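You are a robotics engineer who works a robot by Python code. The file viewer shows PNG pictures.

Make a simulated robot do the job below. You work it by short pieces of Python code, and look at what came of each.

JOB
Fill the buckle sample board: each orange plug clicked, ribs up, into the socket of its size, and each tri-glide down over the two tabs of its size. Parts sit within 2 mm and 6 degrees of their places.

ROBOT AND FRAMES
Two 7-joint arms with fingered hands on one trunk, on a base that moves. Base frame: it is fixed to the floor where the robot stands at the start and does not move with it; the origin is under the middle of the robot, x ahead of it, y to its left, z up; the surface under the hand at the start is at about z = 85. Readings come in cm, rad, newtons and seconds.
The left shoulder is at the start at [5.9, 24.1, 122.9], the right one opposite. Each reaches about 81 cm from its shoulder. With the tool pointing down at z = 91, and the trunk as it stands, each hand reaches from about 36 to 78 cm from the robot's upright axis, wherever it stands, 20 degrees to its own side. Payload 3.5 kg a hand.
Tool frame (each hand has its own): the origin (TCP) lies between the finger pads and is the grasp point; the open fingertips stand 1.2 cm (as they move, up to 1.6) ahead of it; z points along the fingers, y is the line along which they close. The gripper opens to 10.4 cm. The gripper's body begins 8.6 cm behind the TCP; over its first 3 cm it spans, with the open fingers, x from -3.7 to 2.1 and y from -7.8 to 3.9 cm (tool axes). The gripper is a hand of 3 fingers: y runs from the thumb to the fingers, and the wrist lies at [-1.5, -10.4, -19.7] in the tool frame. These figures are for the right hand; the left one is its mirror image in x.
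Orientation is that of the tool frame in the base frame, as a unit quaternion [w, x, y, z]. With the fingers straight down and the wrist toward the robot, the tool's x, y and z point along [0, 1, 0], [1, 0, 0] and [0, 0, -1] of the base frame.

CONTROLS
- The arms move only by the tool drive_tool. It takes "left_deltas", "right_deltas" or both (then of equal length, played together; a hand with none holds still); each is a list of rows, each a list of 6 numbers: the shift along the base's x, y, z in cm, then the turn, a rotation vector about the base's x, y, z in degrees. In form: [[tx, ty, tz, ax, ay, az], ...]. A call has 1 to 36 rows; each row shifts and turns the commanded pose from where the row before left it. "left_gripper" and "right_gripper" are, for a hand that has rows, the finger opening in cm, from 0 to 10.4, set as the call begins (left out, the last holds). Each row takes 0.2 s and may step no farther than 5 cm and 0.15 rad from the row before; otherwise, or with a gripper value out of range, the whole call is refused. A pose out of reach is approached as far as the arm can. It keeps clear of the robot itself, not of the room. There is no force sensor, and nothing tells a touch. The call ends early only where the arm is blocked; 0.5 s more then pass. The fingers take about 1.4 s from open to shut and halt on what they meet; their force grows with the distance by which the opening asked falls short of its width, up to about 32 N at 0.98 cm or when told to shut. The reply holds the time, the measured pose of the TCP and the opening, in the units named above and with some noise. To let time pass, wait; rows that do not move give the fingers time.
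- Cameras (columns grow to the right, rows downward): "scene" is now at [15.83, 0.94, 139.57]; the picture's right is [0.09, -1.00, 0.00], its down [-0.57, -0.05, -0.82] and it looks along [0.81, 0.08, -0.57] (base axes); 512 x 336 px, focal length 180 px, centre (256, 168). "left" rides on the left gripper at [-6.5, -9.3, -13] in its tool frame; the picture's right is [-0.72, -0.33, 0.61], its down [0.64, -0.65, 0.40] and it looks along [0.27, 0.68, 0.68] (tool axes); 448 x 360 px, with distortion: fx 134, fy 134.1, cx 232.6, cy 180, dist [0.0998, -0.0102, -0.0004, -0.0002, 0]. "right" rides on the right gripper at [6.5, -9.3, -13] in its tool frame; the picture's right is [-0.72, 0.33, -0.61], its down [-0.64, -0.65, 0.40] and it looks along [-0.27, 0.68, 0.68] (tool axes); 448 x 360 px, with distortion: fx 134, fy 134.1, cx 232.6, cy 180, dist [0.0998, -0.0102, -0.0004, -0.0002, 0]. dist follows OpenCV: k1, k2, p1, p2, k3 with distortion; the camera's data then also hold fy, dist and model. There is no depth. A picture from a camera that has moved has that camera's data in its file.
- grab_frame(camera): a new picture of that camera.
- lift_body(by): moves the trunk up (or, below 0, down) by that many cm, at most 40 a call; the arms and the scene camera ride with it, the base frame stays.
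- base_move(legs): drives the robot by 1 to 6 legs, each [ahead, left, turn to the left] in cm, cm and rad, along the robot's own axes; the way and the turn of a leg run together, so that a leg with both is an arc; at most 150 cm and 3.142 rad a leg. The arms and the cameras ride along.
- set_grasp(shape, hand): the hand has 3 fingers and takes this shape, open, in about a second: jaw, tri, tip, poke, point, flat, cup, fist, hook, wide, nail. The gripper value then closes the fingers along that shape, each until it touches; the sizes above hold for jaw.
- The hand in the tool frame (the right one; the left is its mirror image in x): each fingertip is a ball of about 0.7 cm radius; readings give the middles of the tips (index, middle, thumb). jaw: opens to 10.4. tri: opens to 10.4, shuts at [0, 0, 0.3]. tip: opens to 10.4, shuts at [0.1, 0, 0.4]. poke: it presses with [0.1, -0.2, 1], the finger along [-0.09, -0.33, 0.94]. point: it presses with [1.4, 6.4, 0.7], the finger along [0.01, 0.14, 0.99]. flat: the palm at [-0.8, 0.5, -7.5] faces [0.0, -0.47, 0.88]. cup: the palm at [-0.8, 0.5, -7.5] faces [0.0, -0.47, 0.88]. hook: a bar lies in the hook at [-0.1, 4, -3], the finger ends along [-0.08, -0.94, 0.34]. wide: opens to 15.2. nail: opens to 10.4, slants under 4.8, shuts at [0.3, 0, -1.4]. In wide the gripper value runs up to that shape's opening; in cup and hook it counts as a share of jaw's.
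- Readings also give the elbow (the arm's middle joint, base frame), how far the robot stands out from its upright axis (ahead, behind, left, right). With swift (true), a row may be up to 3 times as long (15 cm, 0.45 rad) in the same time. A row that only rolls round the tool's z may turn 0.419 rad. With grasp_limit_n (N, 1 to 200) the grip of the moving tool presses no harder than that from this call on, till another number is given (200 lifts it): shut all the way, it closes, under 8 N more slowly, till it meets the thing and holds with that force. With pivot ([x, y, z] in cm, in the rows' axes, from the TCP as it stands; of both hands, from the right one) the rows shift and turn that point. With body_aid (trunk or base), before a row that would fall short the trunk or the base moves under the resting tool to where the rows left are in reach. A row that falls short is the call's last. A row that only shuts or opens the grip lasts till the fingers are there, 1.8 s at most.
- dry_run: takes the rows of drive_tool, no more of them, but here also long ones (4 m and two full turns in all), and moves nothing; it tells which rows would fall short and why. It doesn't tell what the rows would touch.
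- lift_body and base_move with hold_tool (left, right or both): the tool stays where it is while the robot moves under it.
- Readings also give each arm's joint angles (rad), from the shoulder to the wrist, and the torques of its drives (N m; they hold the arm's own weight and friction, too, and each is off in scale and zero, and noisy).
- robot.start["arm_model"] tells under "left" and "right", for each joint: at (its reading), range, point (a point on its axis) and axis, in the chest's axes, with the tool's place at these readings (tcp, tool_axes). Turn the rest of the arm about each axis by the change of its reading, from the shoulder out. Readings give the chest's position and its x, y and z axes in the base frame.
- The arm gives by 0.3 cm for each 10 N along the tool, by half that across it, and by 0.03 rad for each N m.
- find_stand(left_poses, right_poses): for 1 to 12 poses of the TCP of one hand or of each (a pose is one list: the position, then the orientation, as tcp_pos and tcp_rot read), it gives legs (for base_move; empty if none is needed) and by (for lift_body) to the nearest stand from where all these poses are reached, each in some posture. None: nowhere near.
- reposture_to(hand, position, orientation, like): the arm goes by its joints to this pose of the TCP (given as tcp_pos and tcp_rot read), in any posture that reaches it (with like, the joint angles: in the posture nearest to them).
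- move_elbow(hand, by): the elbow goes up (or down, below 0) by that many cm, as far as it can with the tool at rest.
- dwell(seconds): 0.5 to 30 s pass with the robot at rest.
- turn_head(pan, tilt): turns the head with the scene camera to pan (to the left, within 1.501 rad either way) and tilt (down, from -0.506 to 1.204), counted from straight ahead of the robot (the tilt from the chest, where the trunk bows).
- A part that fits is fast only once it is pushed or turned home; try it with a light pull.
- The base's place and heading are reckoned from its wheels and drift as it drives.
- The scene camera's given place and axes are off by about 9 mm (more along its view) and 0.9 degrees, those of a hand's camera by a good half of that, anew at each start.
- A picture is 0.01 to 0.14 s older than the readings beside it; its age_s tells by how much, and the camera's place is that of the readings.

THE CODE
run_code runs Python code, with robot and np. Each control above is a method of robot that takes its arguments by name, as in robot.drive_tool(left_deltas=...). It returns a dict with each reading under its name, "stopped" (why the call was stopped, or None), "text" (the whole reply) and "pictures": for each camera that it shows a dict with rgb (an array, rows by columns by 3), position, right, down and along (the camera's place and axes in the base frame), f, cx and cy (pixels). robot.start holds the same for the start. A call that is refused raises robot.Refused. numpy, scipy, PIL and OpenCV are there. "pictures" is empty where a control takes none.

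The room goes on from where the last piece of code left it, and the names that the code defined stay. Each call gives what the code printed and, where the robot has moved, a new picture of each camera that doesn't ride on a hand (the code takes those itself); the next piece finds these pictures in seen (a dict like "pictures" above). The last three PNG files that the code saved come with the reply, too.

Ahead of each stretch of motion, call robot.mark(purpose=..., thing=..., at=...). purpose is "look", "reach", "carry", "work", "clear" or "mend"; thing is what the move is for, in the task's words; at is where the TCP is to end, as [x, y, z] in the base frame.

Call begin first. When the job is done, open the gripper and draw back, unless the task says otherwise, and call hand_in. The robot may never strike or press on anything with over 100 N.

Request:
begin()

```text
The code runs in /workdir/runs/start0.
t: 0.0
left_tcp_pos: [46.31, 22.59, 107.42]
left_tcp_rot: [-0.001, 0.707, 0.707, 0.0]
left_opening: 10.36
left_shape: jaw
left_fingertips: [[-0.72, 5.71, 0.28], [1.11, 5.94, 0.39], [0.01, -5.89, 0.21]]
left_joint angles: [0.902, 0.63, -0.421, 2.251, 0.712, -2.007, 0.764]
left_joint torques: [9.87, 1.86, 3.46, 1.5, -0.23, 0.57, 0.05]
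left_elbow: [25.34, 40.88, 107.18]
right_tcp_pos: [50.5, -20.73, 111.26]
right_tcp_rot: [0.0, 0.707, 0.707, 0.0]
right_opening: 10.39
right_shape: jaw
right_fingertips: [[0.65, 5.77, 0.36], [-1.11, 5.92, 0.47], [0.0, -5.89, 0.24]]
right_joint angles: [1.127, 0.55, -0.531, 2.044, 0.73, -2.009, 0.756]
right_joint torques: [13.26, 2.08, 4.83, 2.18, -0.44, 0.48, -0.13]
right_elbow: [29.66, -38.56, 110.98]
trunk travel left (down, up): [-32.5, 42.9]
robot x, y, heading: [-0.01, -0.02, -0.001]
stands out: [58.1, 24.0, 48.1, 45.8]
chest position: [3.86, -0.07, 123.09]
chest axes: [[0.9941, 0.0, -0.1082], [0.0, 1.0, 0.0], [0.1082, 0.0, 0.9941]]
head pan, tilt: [0.094, 0.611]
at 0 s; pictures: scene
```

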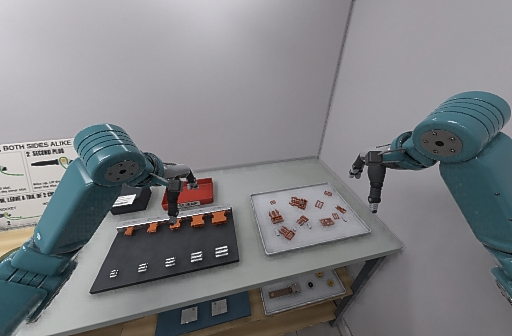

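```python
import numpy as np, cv2
from PIL import Image
print(robot.start.keys())
print(robot.start['arm_model'])
P={}
for c in ['scene','left','right']:
    r=robot.grab_frame(camera=c)
    p=r['pictures'][c]; P[c]=p
    print({k:v for k,v in p.items() if k!='rgb'})
def save(p,name,box=None,s=3):
    im=Image.fromarray(p['rgb'] if isinstance(p,dict) else p)
    if box: im=im.crop(box)
    im=im.resize((int(im.width*s),int(im.height*s)),Image.LANCZOS)
    im.save(name)
save(P['scene'],'a.png',(0,120,420,336),4)
save(P['left'],'b.png',None,3)
save(P['right'],'c.png',None,3)
```

```text
dict_keys(['stopped', 'text', 't', 'left_tcp_pos', 'left_tcp_rot', 'left_opening', 'left_shape', 'left_fingertips', 'left_joint angles', 'left_joint torques', 'left_elbow', 'right_tcp_pos', 'right_tcp_rot', 'right_opening', 'right_shape', 'right_fingertips', 'right_joint angles', 'right_joint torques', 'right_elbow', 'trunk travel left (down, up)', 'robot x, y, heading', 'stands out', 'chest position', 'chest axes', 'head pan, tilt', 'pictures', 'arm_model'])
{'left': {'at': [0.90216, 0.63059, -0.42028, 2.252, 0.71262, -2.0073, 0.76445], 'range': [[-1.15192, 2.96706], [-0.40143, 2.56563], [-2.56563, 2.56563], [0.03491, 2.51327], [-2.86234, 2.86234], [-2.00713, 2.00713], [-3.00197, 3.00197]], 'point': [[2.0, 17.35, 0.0], [2.0, 24.05, 0.0], [7.73, 29.39, -4.53], [23.28, 40.89, -13.47], [27.73, 36.02, -6.83], [31.28, 24.14, 7.48], [35.04, 24.14, 3.47]], 'axis': [[0.0, -1.0, 0.0], [0.62, 0.0, 0.7846], [-0.6338, -0.5896, 0.5008], [0.1694, -0.7374, -0.6539], [-0.1872, 0.6273, -0.7559], [-0.5045, -0.7217, -0.4739], [-0.6847, 0.0, 0.7289]], 'slides': [False, False, False, False, False, False, False], 'tcp': [43.79, 22.63, -11.0], 'tool_axes': [[0.0, 1.0, 0.0], [0.9941, 0.0, 0.1082], [0.1082, 0.0,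 -0.9941]]}, 'right': {'at': [1.12801, 0.54891, -0.53006, 2.04396, 0.72972, -2.00852, 0.7559], 'range': [[-1.15192, 2.96706], [-0.40143, 2.56563], [-2.56563, 2.56563], [0.03491, 2.51327], [-2.86234, 2.86234], [-2.00713, 2.00713], [-3.00197, 3.00197]], 'point': [[2.0, -17.35, 0.0], [2.0, -24.05, 0.0], [8.97, -28.77, -3.31], [26.99, -38.55, -9.11], [31.45, -33.78, -2.4], [35.05, -22.01, 11.98], [38.82, -22.01, 7.97]], 'axis': [[0.0, -1.0, 0.0], [-0.4285, 0.0, -0.9036], [0.7708, -0.5218, -0.3655], [-0.1901, -0.736, 0.6497], [0.19, 0.6217, 0.7599], [0.5004, -0.7272, 0.4699], [0.6845, 0.0, -0.729]], 'slides': [False, False, False, False, False, False, False], 'tcp': [47.56, -20.5, -6.5], 'tool_axes': [[-0.0005, 1.0, -0.0005], [0.9942, 0.0006, 0.108], [0.108, -0.0004, -0.9942]]}}
{'position': array([ 15.83,   0.94, 139.57]), 'right': array([ 0.0948, -0.9955,  0.    ]), 'down': array([-0.5717, -0.0544, -0.8187]), 'along': array([ 0.815 ,  0.0776, -0.5743]), 'f': 180.1, 'cx': 256.0, 'cy': 168.0, 'age_s': 0.023}
{'position': array([ 36.82,  16.12, 120.34]), 'right': array([-0.3273, -0.7183, -0.6139]), 'down': array([-0.6526,  0.6416, -0.403 ]), 'along': array([ 0.6834,  0.2688, -0.6788]), 'f': 134.0, 'cx': 232.6, 'cy': 180.0, 'fy': 134.1, 'dist': array([ 0.0998, -0.0102, -0.0004, -0.0002,  0.    ]), 'model': 'radial', 'age_s': 0.03}
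{'position': array([ 41.23, -14.06, 124.37]), 'right': array([ 0.3266, -0.7195,  0.6129]), 'down': array([-0.6529, -0.6406, -0.404 ]), 'along': array([ 0.6833, -0.2682, -0.6791]), 'f': 134.0, 'cx': 232.6, 'cy': 180.0, 'fy': 134.1, 'dist': array([ 0.0998, -0.0102, -0.0004, -0.0002,  0.    ]), 'model': 'radial', 'age_s': 0.041}
at 0 s; pictures: a.png, b.png, c.png
```

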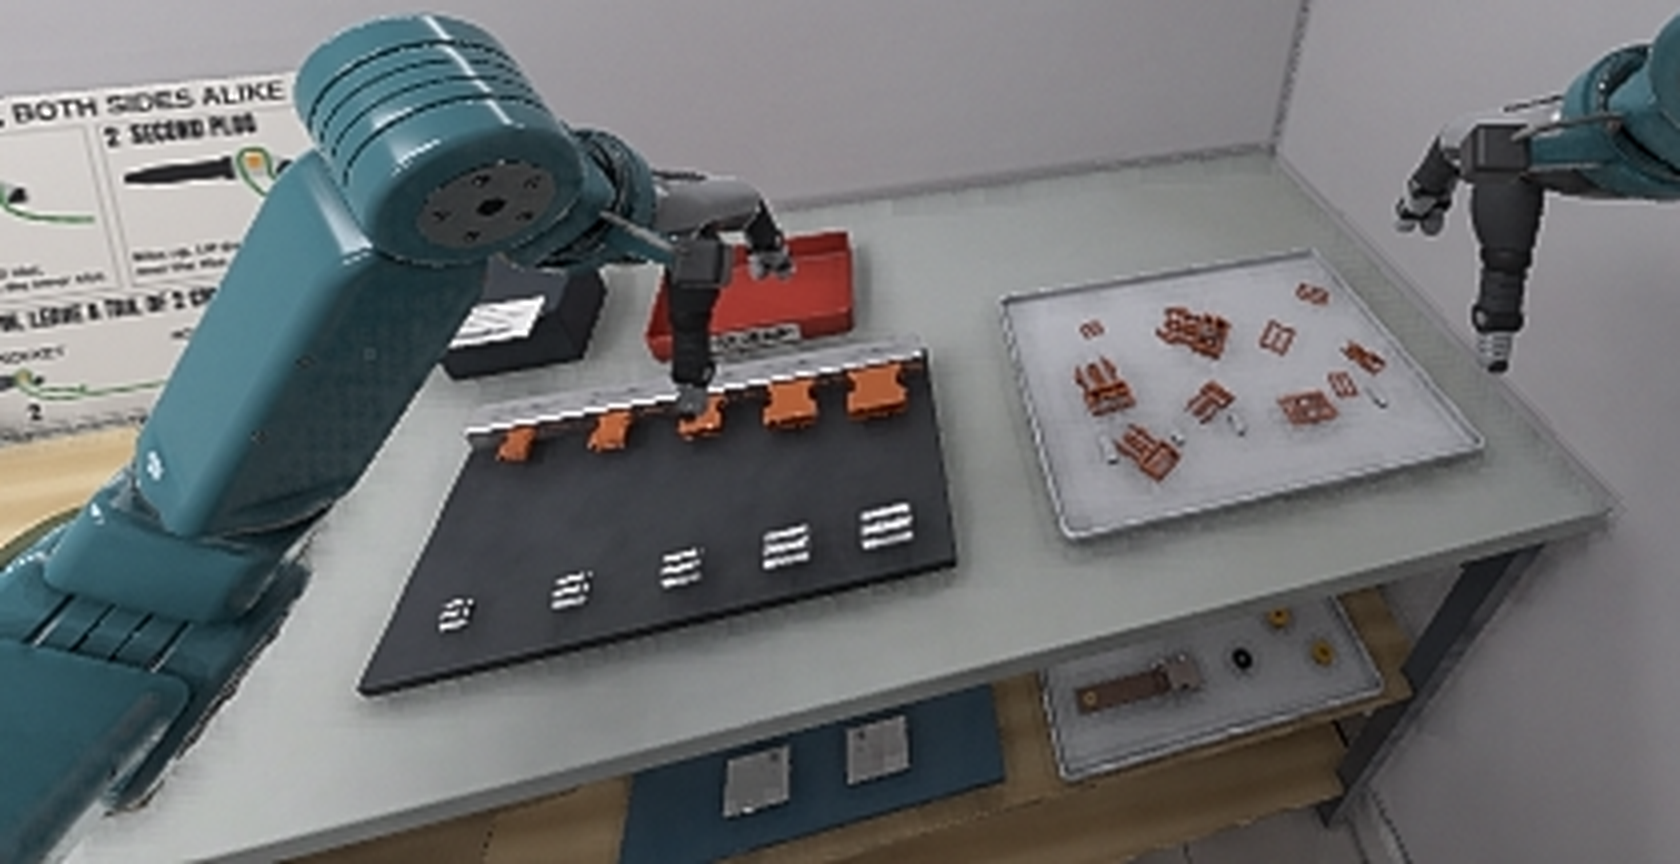

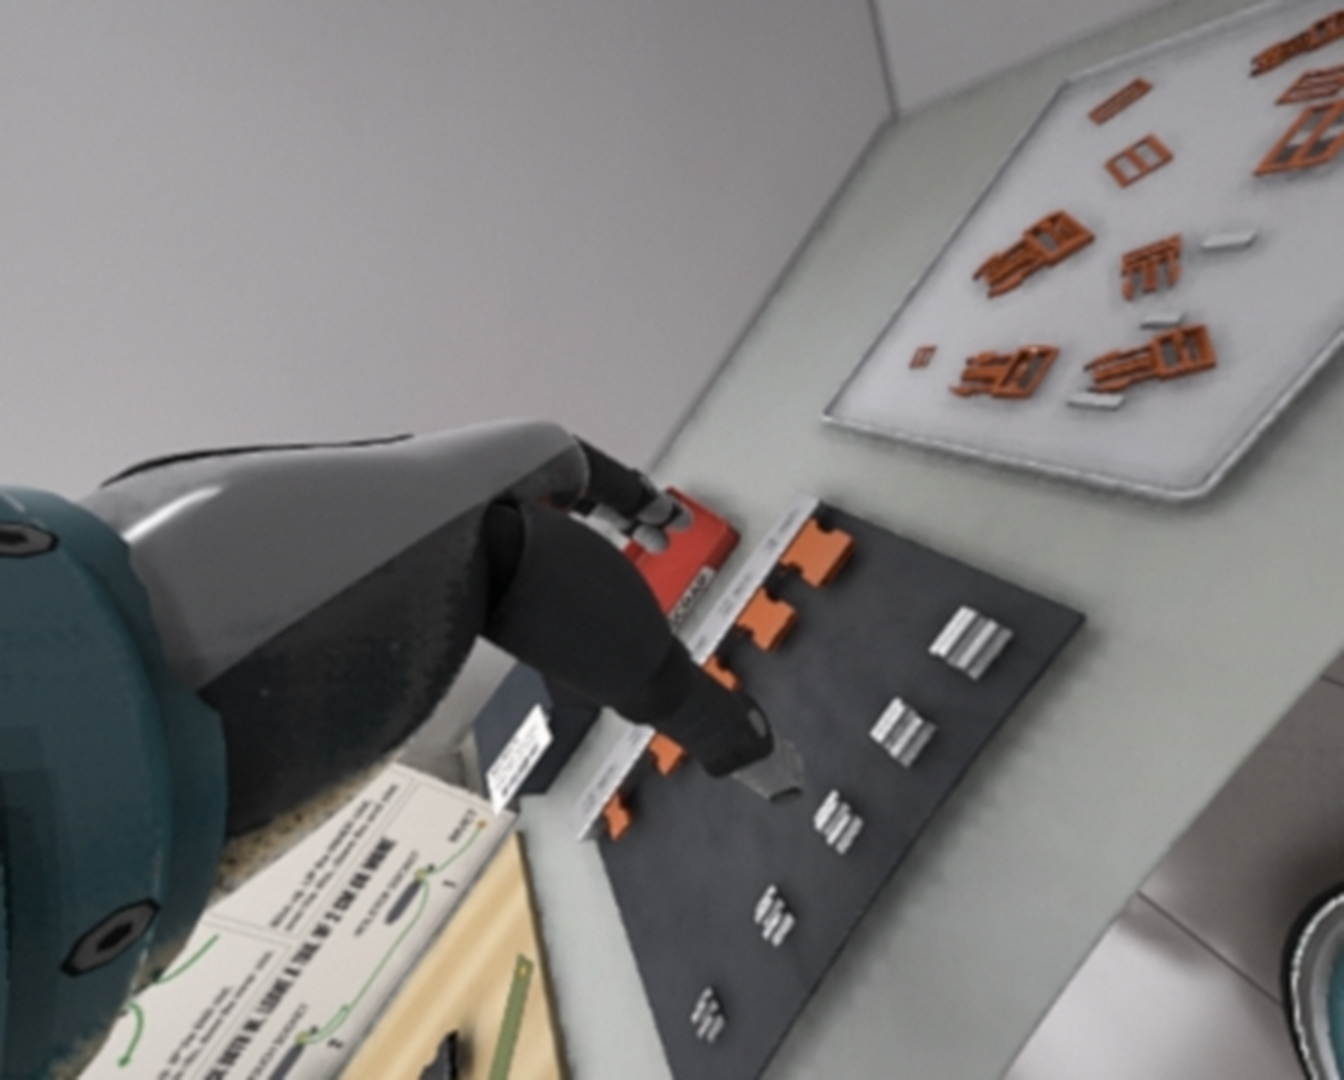

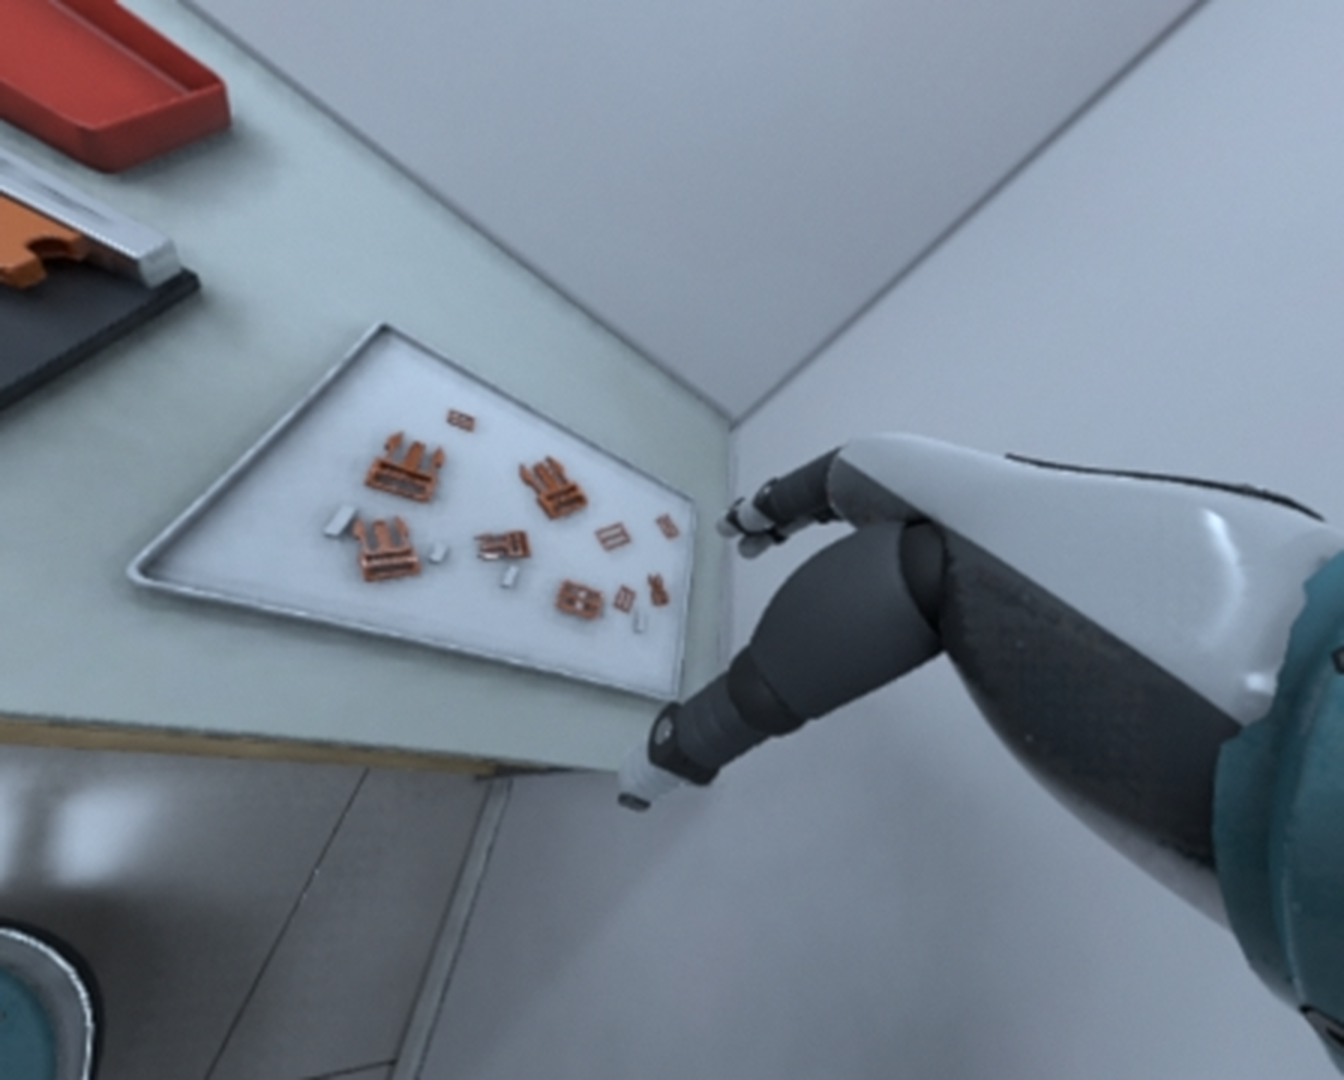

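```python
def grab(c,n=8):
    ims=[];ps=[]
    for i in range(n):
        r=robot.grab_frame(camera=c); p=r['pictures'][c]
        ims.append(p['rgb'].astype(np.float32)); ps.append(p)
    q=dict(ps[-1]); q['img']=np.mean(ims,0); q['rgb']=np.clip(q['img']+.5,0,255).astype(np.uint8)
    for k in ['position','right','down','along']:
        q[k]=np.mean([p[k] for p in ps],0)
    q['cam']=c; q['r']={k:v for k,v in r.items() if k not in('pictures','text')}
    return q
def proj(p,X):
    X=np.asarray(X,float); d=X-p['position']
    x=d@p['right'];y=d@p['down'];z=d@p['along']
    x=x/z;y=y/z
    if 'dist' in p:
        k1,k2,p1,p2,k3=p['dist']; r2=x*x+y*y
        g=1+k1*r2+k2*r2*r2+k3*r2**3
        x,y=x*g+2*p1*x*y+p2*(r2+2*x*x), y*g+p1*(r2+2*y*y)+2*p2*x*y
    return np.stack([p['f']*x+p['cx'],p.get('fy',p['f'])*y+p['cy']],-1)
def ray(p,uv):
    uv=np.asarray(uv,float)
    x=(uv[...,0]-p['cx'])/p['f']; y=(uv[...,1]-p['cy'])/p.get('fy',p['f'])
    if 'dist' in p:
        k1,k2,p1,p2,k3=p['dist']; x0,y0=x.copy(),y.copy()
        for i in range(40):
            r2=x*x+y*y; g=1+k1*r2+k2*r2*r2+k3*r2**3
            x,y=(x0-2*p1*x*y-p2*(r2+2*x*x))/g,(y0-p1*(r2+2*y*y)-2*p2*x*y)/g
    d=x[...,None]*p['right']+y[...,None]*p['down']+p['along']
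    return d/np.linalg.norm(d,axis=-1,keepdims=True)
def hit(p,uv,z):
    d=ray(p,uv); t=(z-p['position'][2])/d[...,2]
    return p['position']+t[...,None]*d
def top(p,xr,yr,z,ppc=30,grid=5,name=None,gain=1):
    # picture up = +x, picture right = -y
    H=int((xr[1]-xr[0])*ppc);W=int((yr[1]-yr[0])*ppc)
    xs=xr[1]-(np.arange(H)+.5)/ppc; ys=yr[1]-(np.arange(W)+.5)/ppc
    X=np.stack([np.repeat(xs[:,None],W,1),np.repeat(ys[None],H,0),np.full((H,W),z)],-1)
    uv=proj(p,X).astype(np.float32)
    im=cv2.remap(p['img'] if 'img' in p else p['rgb'].astype(np.float32),uv[...,0],uv[...,1],cv2.INTER_CUBIC)
    im=np.clip(im*gain,0,255).astype(np.uint8).copy()
    if grid:
        for x in np.arange(np.ceil(xr[0]/grid)*grid,xr[1],grid):
            r=int((xr[1]-x)*ppc); cv2.line(im,(0,r),(12,r),(0,255,0),1); cv2.putText(im,'%g'%x,(14,r+4),0,.45,(0,255,0),1)
            for y in np.arange(np.ceil(yr[0]/grid)*grid,yr[1],grid):
                cv2.drawMarker(im,(int((yr[1]-y)*ppc),r),(0,255,0),cv2.MARKER_CROSS,5,1)
        for y in np.arange(np.ceil(yr[0]/grid)*grid,yr[1],grid):
            c=int((yr[1]-y)*ppc); cv2.putText(im,'%g'%y,(c-8,14),0,.45,(0,255,0),1)
    if name: Image.fromarray(im).save(name)
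    return im
S0=grab('scene',12);L0=grab('left',12);R0=grab('right',12)
print(S0['r']['t'])
top(S0,(35,85),(-35,55),85.5,18,name='a.png')
top(L0,(35,85),(-35,55),85.5,18,name='b.png')
top(R0,(35,85),(-35,55),85.5,18,name='c.png');
```

```text
Traceback (most recent call last):
  File "code2", line 52, in <module>
    print(S0['r']['t'])
          ~~~~~~~^^^^^
KeyError: 't'
at 0 s; pictures: none, as the robot has not moved
```

```python
print(S0['r'])
top(S0,(35,85),(-35,55),85.5,18,name='a.png')
top(L0,(35,85),(-35,55),85.5,18,name='b.png')
top(R0,(35,85),(-35,55),85.5,18,name='c.png');
```

```text
{'stopped': None, 'taken': ''}
at 0 s; pictures: a.png, b.png, c.png
```

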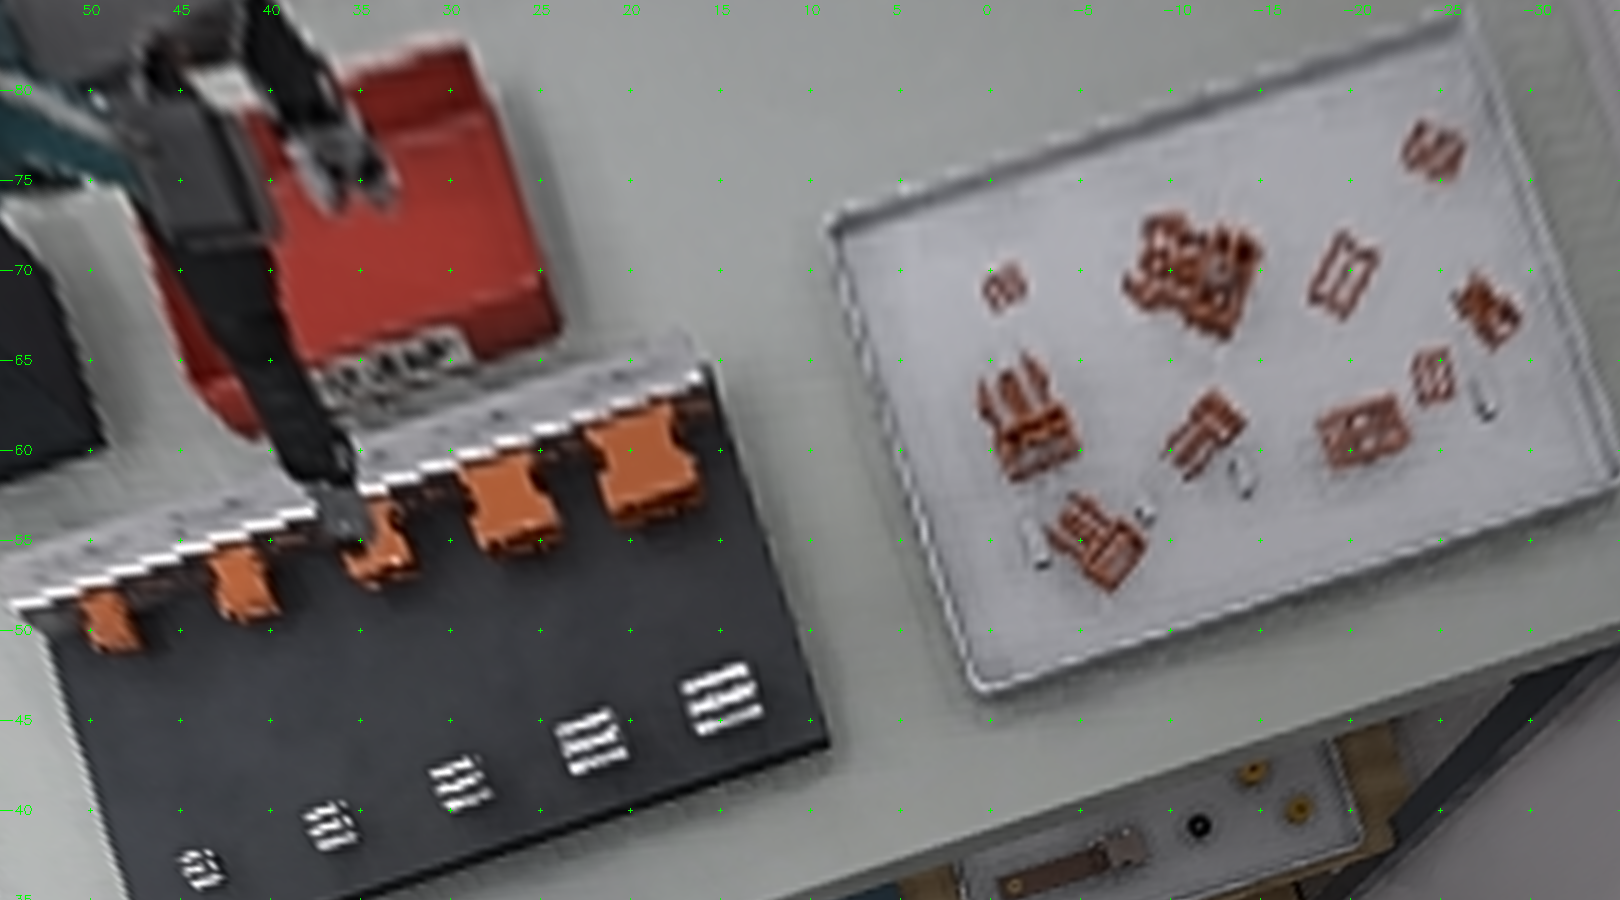

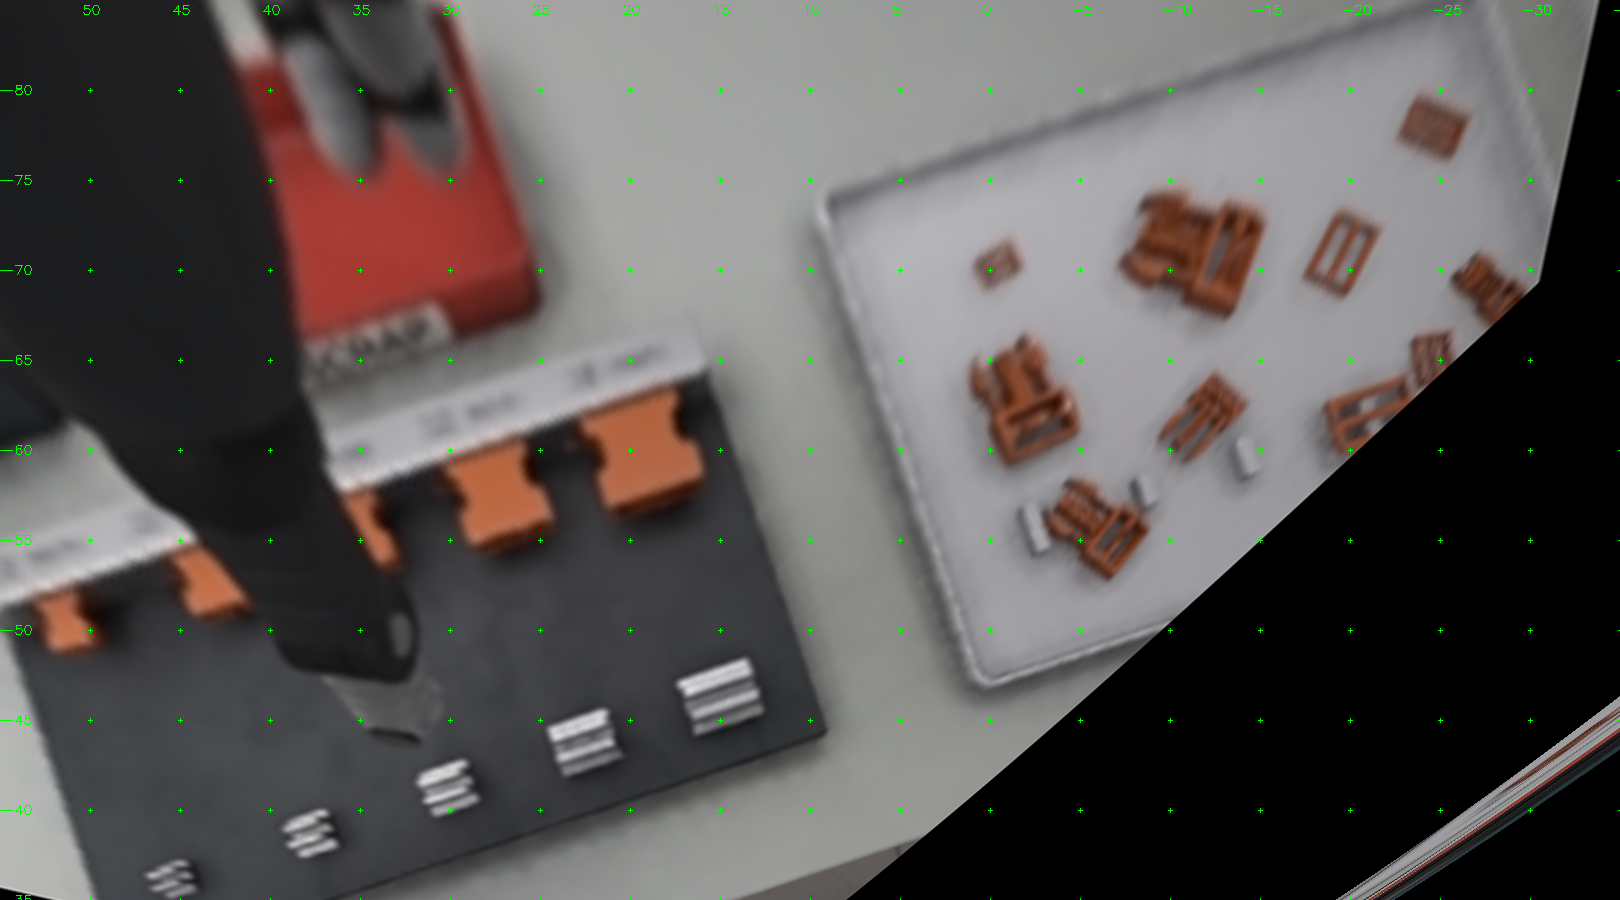

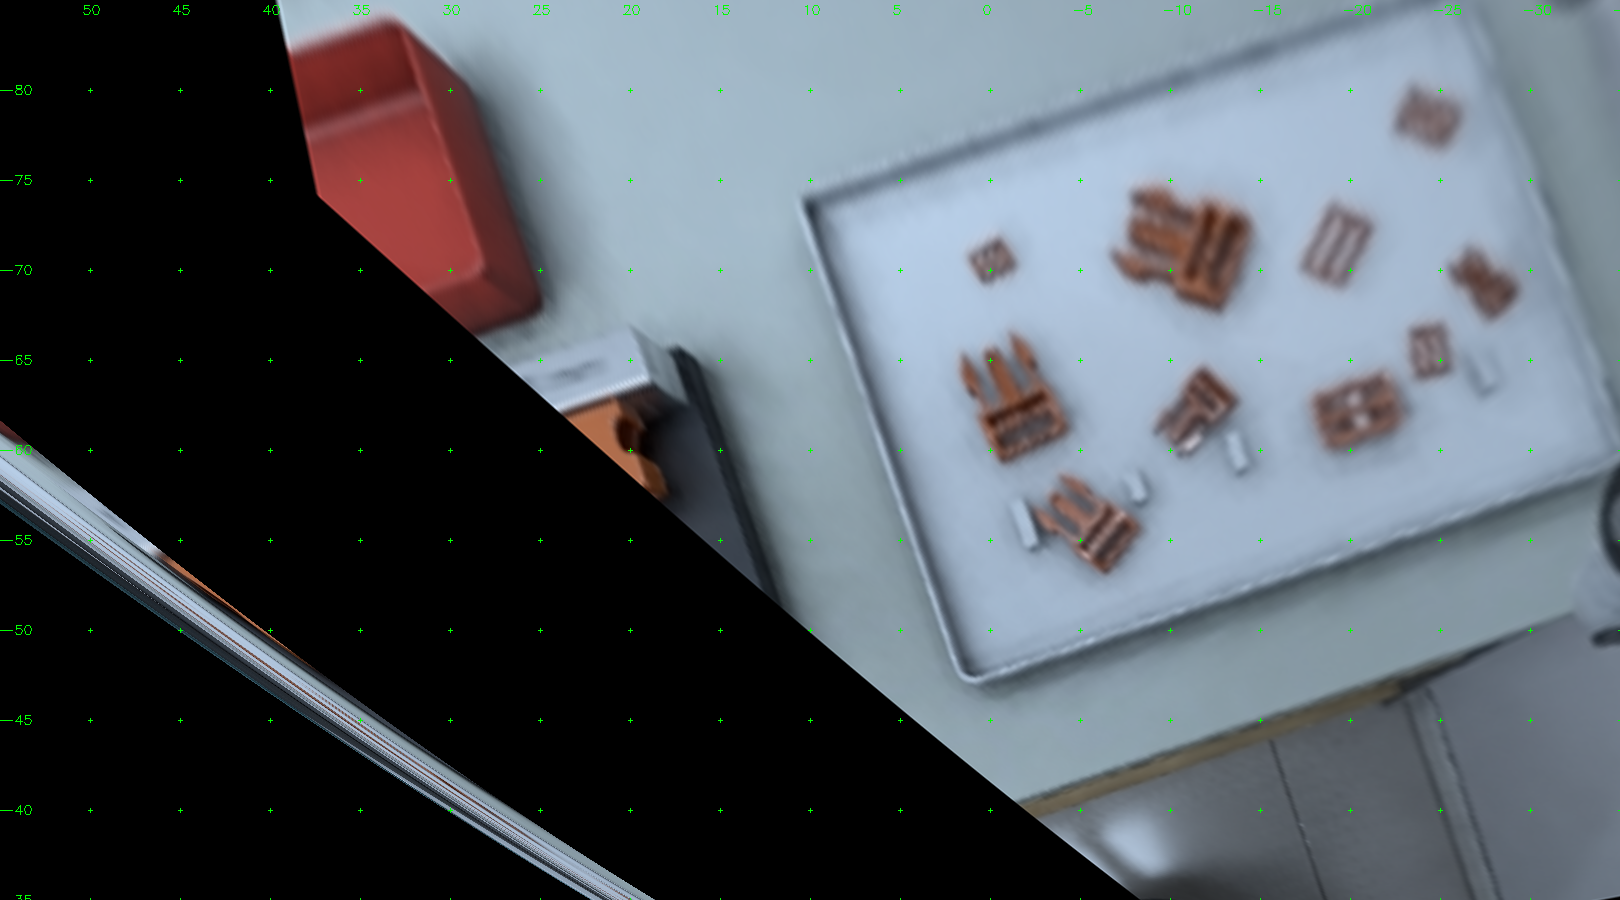

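```python
L0=grab('left',40);R0=grab('right',40)
def zoom(p,box,s,name=None,gain=1,sharp=0):
    x0,y0,x1,y1=[int(v) for v in box]
    im=p['img'] if 'img' in p else p['rgb'].astype(np.float32)
    if sharp: im=im+sharp*(im-cv2.GaussianBlur(im,(0,0),1.2))
    im=cv2.resize(im[max(y0,0):y1,max(x0,0):x1],None,fx=s,fy=s,interpolation=cv2.INTER_CUBIC)
    im=np.clip(im*gain,0,255).astype(np.uint8)
    if name: Image.fromarray(im).save(name)
    return im
zoom(L0,(295,10,448,150),9,'a.png',1.2,1)
zoom(R0,(100,125,240,220),10,'b.png',1.2,1)
zoom(L0,(0,160,380,360),4,'c.png',1.2,1);
```

```text
at 0 s; pictures: a.png, b.png, c.png
```

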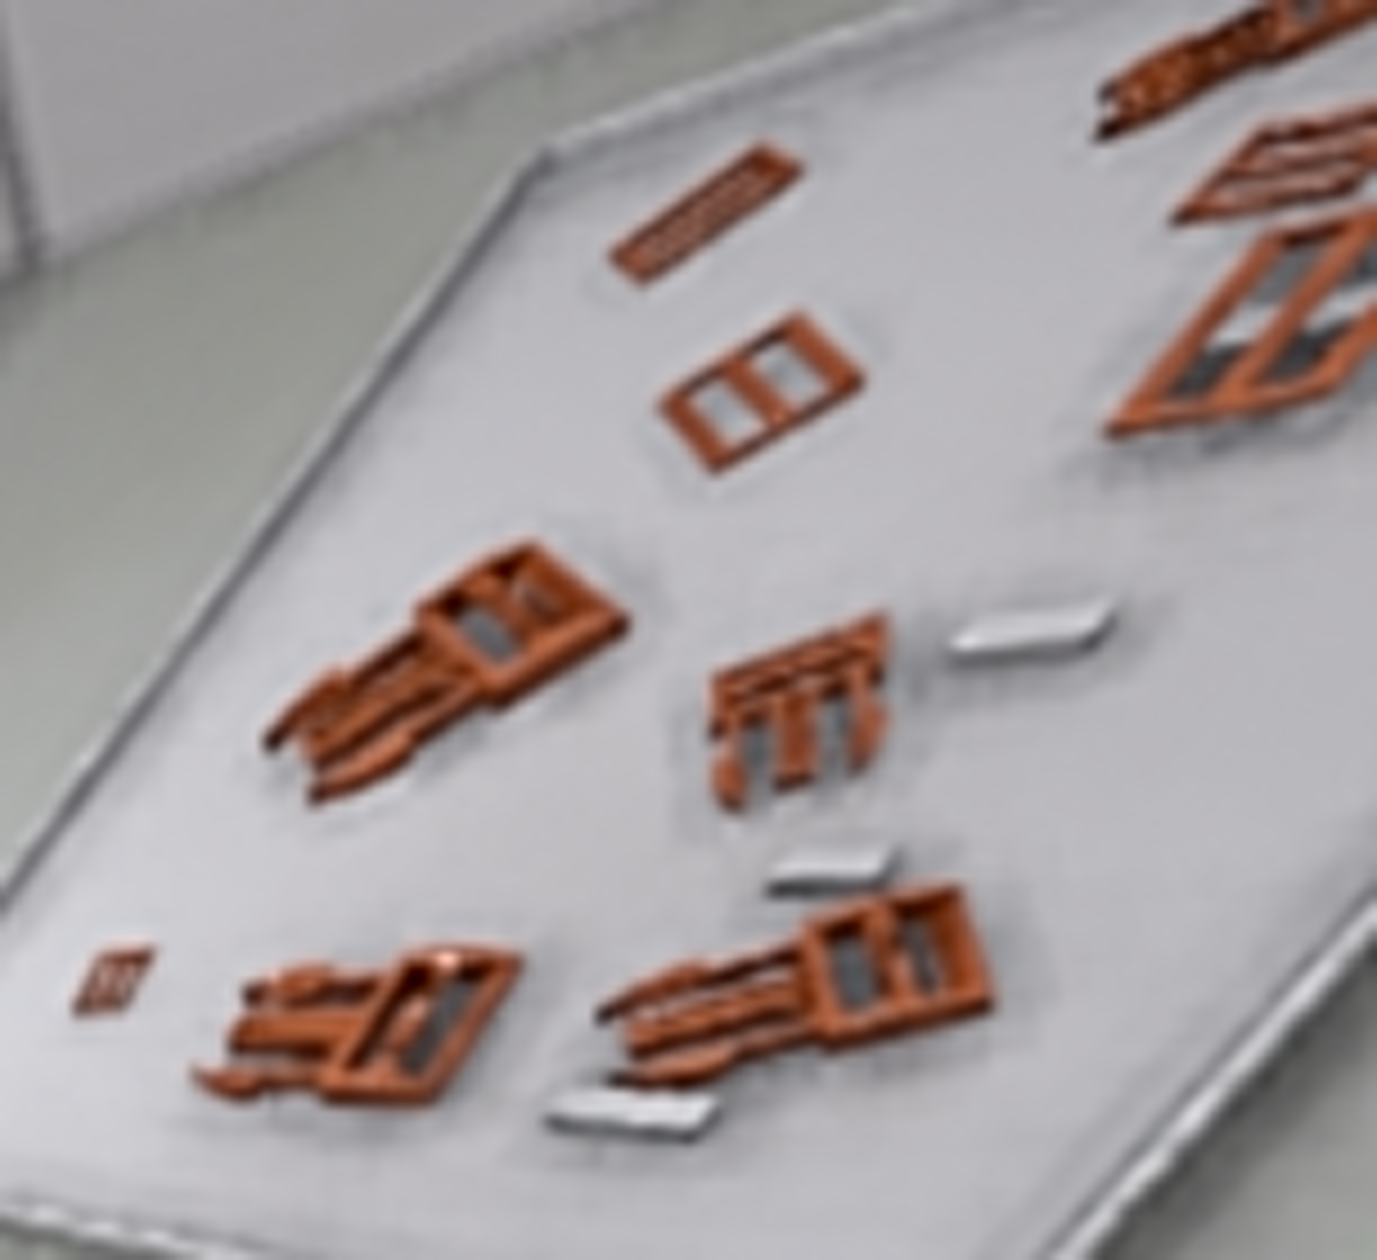

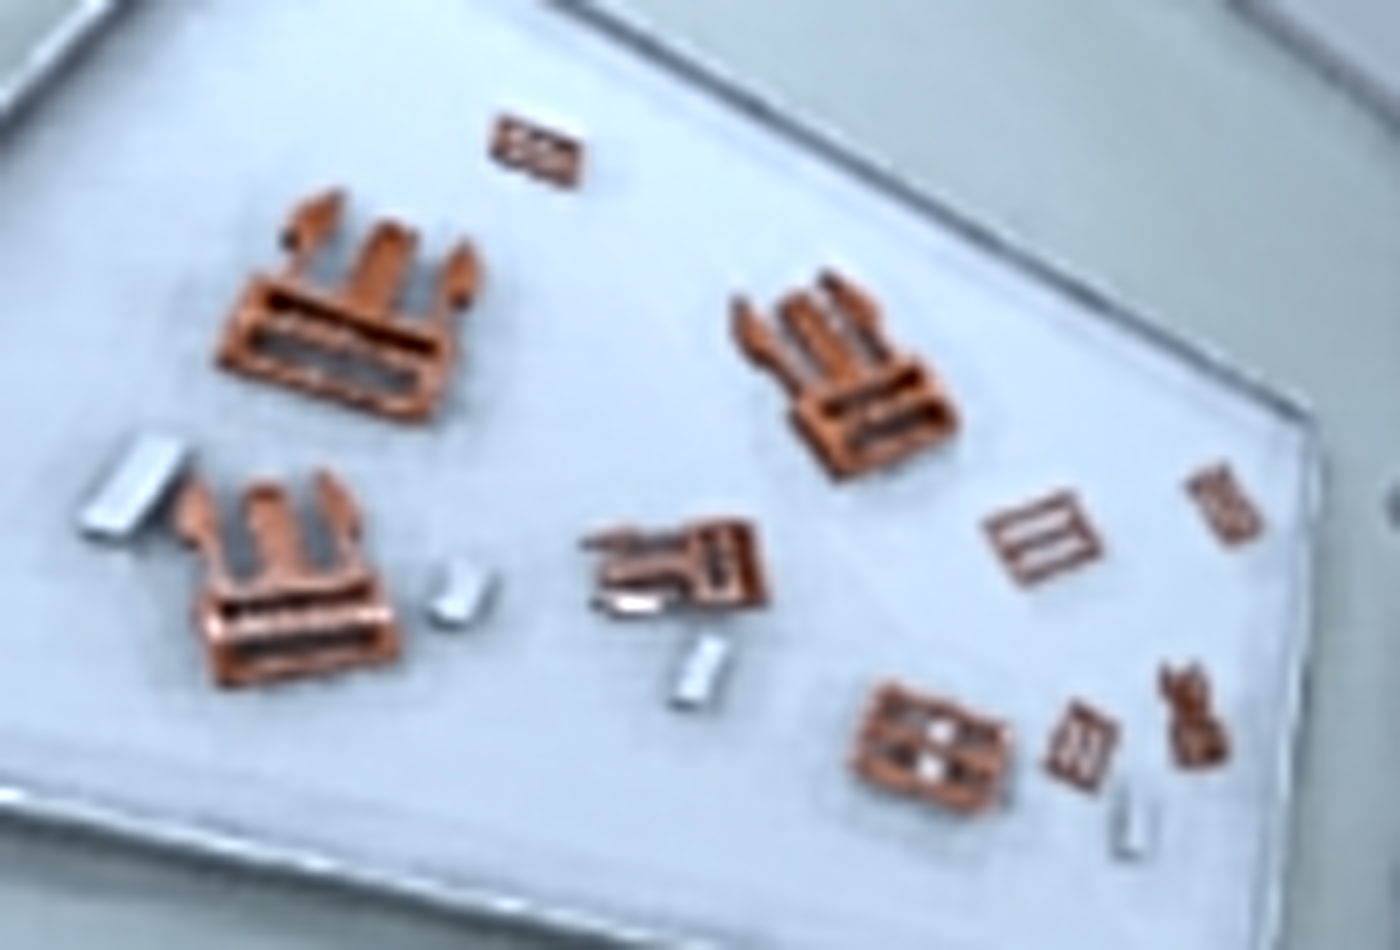

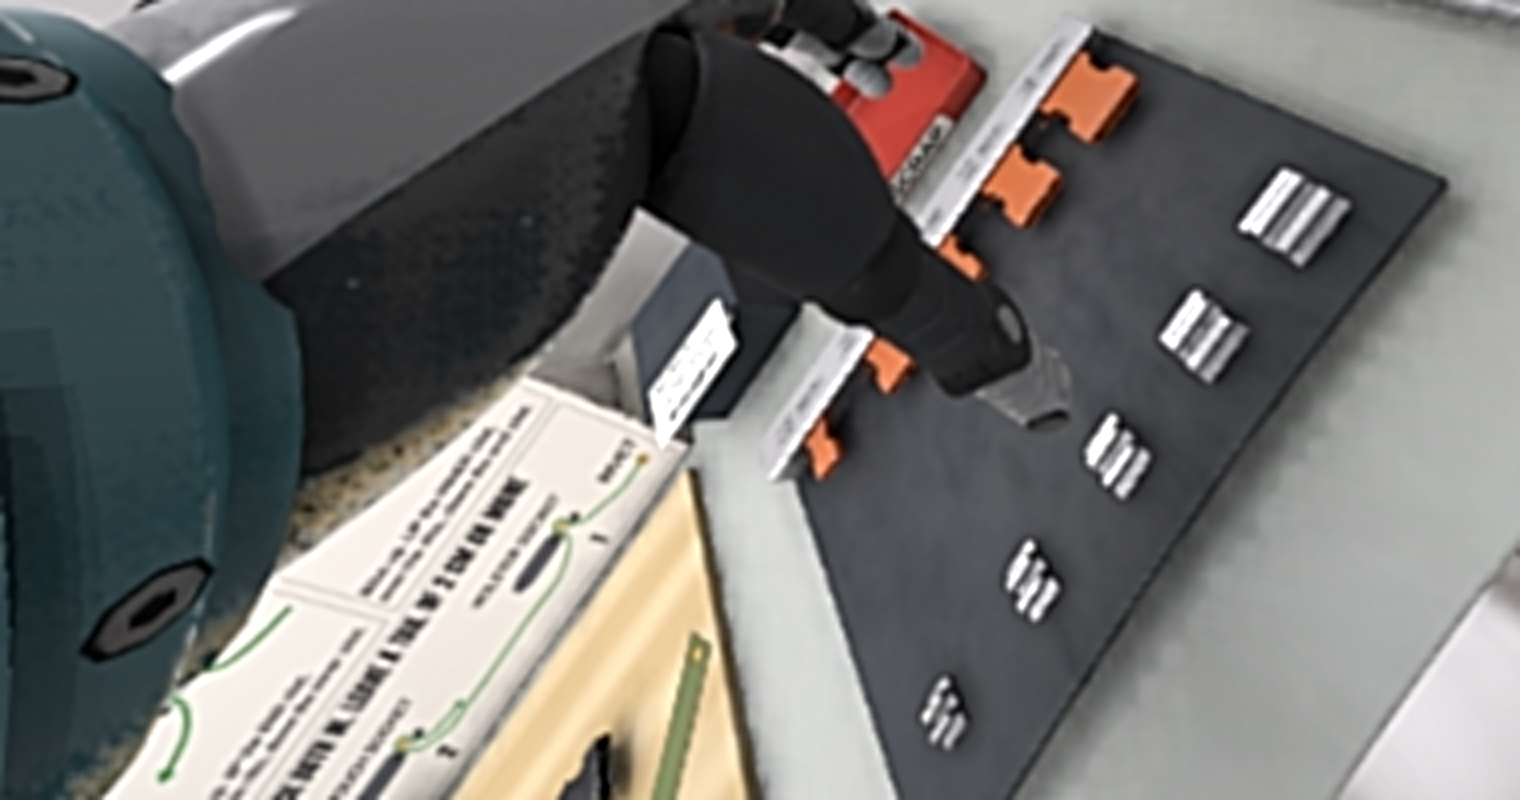

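```python
from scipy.spatial.transform import Rotation as Rot
from scipy.optimize import least_squares
def q2R(q): return Rot.from_quat([q[1],q[2],q[3],q[0]]).as_matrix()
def R2q(R):
    q=Rot.from_matrix(R).as_quat(); return [float(q[3]),float(q[0]),float(q[1]),float(q[2])]
def Rz(d): return Rot.from_euler('z',d,degrees=True).as_matrix()
def Rx(d): return Rot.from_euler('x',d,degrees=True).as_matrix()
def Ry(d): return Rot.from_euler('y',d,degrees=True).as_matrix()
Rdown=np.array([[0,1,0],[1,0,0],[0,0,-1.]]).T
def Ryaw(d): return Rz(d)@Rdown
AM=robot.start['arm_model']
def fk(hand,q,full=False):
    m=AM[hand]; R=np.eye(3); t=np.zeros(3); pts=[]
    for i in range(7):
        a=np.array(m['axis'][i],float); a/=np.linalg.norm(a); p=np.array(m['point'][i])
        pts.append(R@p+t)
        Ri=Rot.from_rotvec(a*(q[i]-m['at'][i])).as_matrix()
        t=t+R@(p-Ri@p); R=R@Ri
    P=R@np.array(m['tcp'])+t; Rt=R@np.array(m['tool_axes']).T
    return (P,Rt,pts) if full else (P,Rt)
TH=17.
def uv2xy(u,v): return Rz(TH)[:2,:2]@np.array([u,v])
poses=[]
for (u,v,yaw) in [(57,1,90),(59,33,90),(48,1,0),(48,32,0),(67,-21,0),(67,-46,0),(58,-46,120),(51,-22,120)]:
    poses.append([*uv2xy(u,v),87,*R2q(Ryaw(yaw+TH))])
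print(robot.find_stand(right_poses=poses)['text'])
print(robot.find_stand(right_poses=[poses[i] for i in (0,1,2,3)])['text'])
print(robot.find_stand(right_poses=[poses[i] for i in (4,5,6,7)])['text'])
print(robot.find_stand(right_poses=[poses[i] for i in (0,2,4,5,6,7)])['text'])
for h in ['left','right']:
    P,Rt,pts=fk(h,AM[h]['at'],True); print(np.round(pts,1))
```

```text
legs: [[15.0, 0.0, 0.0], [0.0, 0.0, 1.047]]
by: 0.0
legs: [[0.0, 37.5, 0.0]]
by: -20.0
legs: [[15.0, -7.5, 0.0], [0.0, 0.0, 0.262]]
by: -20.0
legs: [[15.0, -7.5, 0.0], [0.0, 0.0, 0.262]]
by: -20.0
[[  2.   17.4   0. ]
 [  2.   24.    0. ]
 [  7.7  29.4  -4.5]
 [ 23.3  40.9 -13.5]
 [ 27.7  36.   -6.8]
 [ 31.3  24.1   7.5]
 [ 35.   24.1   3.5]]
[[  2.  -17.4   0. ]
 [  2.  -24.    0. ]
 [  9.  -28.8  -3.3]
 [ 27.  -38.6  -9.1]
 [ 31.4 -33.8  -2.4]
 [ 35.  -22.   12. ]
 [ 38.8 -22.    8. ]]
at 0 s; pictures: scene
```

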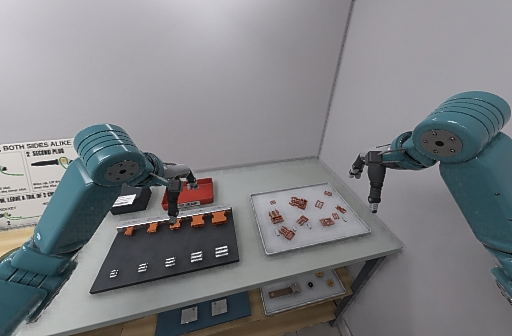

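```python
for z in (10,20,30,40):
    print(z,np.round(hit(L0,np.array([[1285,1000],[1344,885],[1300,1070]])/3,z),1).tolist(),np.round(hit(R0,np.array([[100,1030],[0,925],[70,960]])/3,z),1).tolist())
def tri(obs):
    A=np.zeros((3,3));b=np.zeros(3)
    for p,uv in obs:
        d=ray(p,np.array(uv,float)); M=np.eye(3)-np.outer(d,d); A+=M;b+=M@p['position']
    X=np.linalg.solve(A,b)
    return X,[np.round(proj(p,X)-uv,1).tolist() for p,uv in obs]
def px(p,x,y,z=85.5): return proj(p,np.array([x,y,z]))
def tv(c,r): return (85-r/18,55-c/18)
for a,b,c in [((1005,287),(998,264),(992,260)),((1343,277),(1342,253),(1337,245)),((1433,150),(1434,126),(1428,117))]:
    print(tri([(S0,px(S0,*tv(*a))),(L0,px(L0,*tv(*b))),(R0,px(R0,*tv(*c)))]))
zoom(S0,(130,230,420,336),5,'a.png',1.3,.5);
```

```text
10 [[15.5, 16.3, 10.0], [22.3, 1.3, 10.0], [10.9, 20.6, 10.0]] [[17.0, -15.6, 10.0], [22.3, 1.8, 10.0], [21.2, -7.0, 10.0]]
20 [[17.5, 16.2, 20.0], [23.6, 2.6, 20.0], [13.2, 20.2, 20.0]] [[19.2, -15.5, 20.0], [24.0, 0.4, 20.0], [23.0, -7.6, 20.0]]
30 [[19.4, 16.2, 30.0], [24.9, 4.0, 30.0], [15.6, 19.8, 30.0]] [[21.3, -15.4, 30.0], [25.6, -1.0, 30.0], [24.7, -8.2, 30.0]]
40 [[21.3, 16.2, 40.0], [26.2, 5.3, 40.0], [17.9, 19.4, 40.0]] [[23.4, -15.2, 40.0], [27.3, -2.4, 40.0], [26.5, -8.8, 40.0]]
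(array([70.06219171, -0.48446955, 85.43624729]), [[-0.8, -1.7], [0.8, 0.3], [-0.1, 1.8]])
(array([ 70.88155307, -19.58645019,  85.26811025]), [[-0.8, -1.9], [0.3, 0.9], [-0.3, 1.7]])
(array([ 77.79260604, -24.55757296,  85.44767701]), [[-0.7, -1.7], [0.3, 0.6], [-0.3, 1.5]])
at 0 s; pictures: a.png
```

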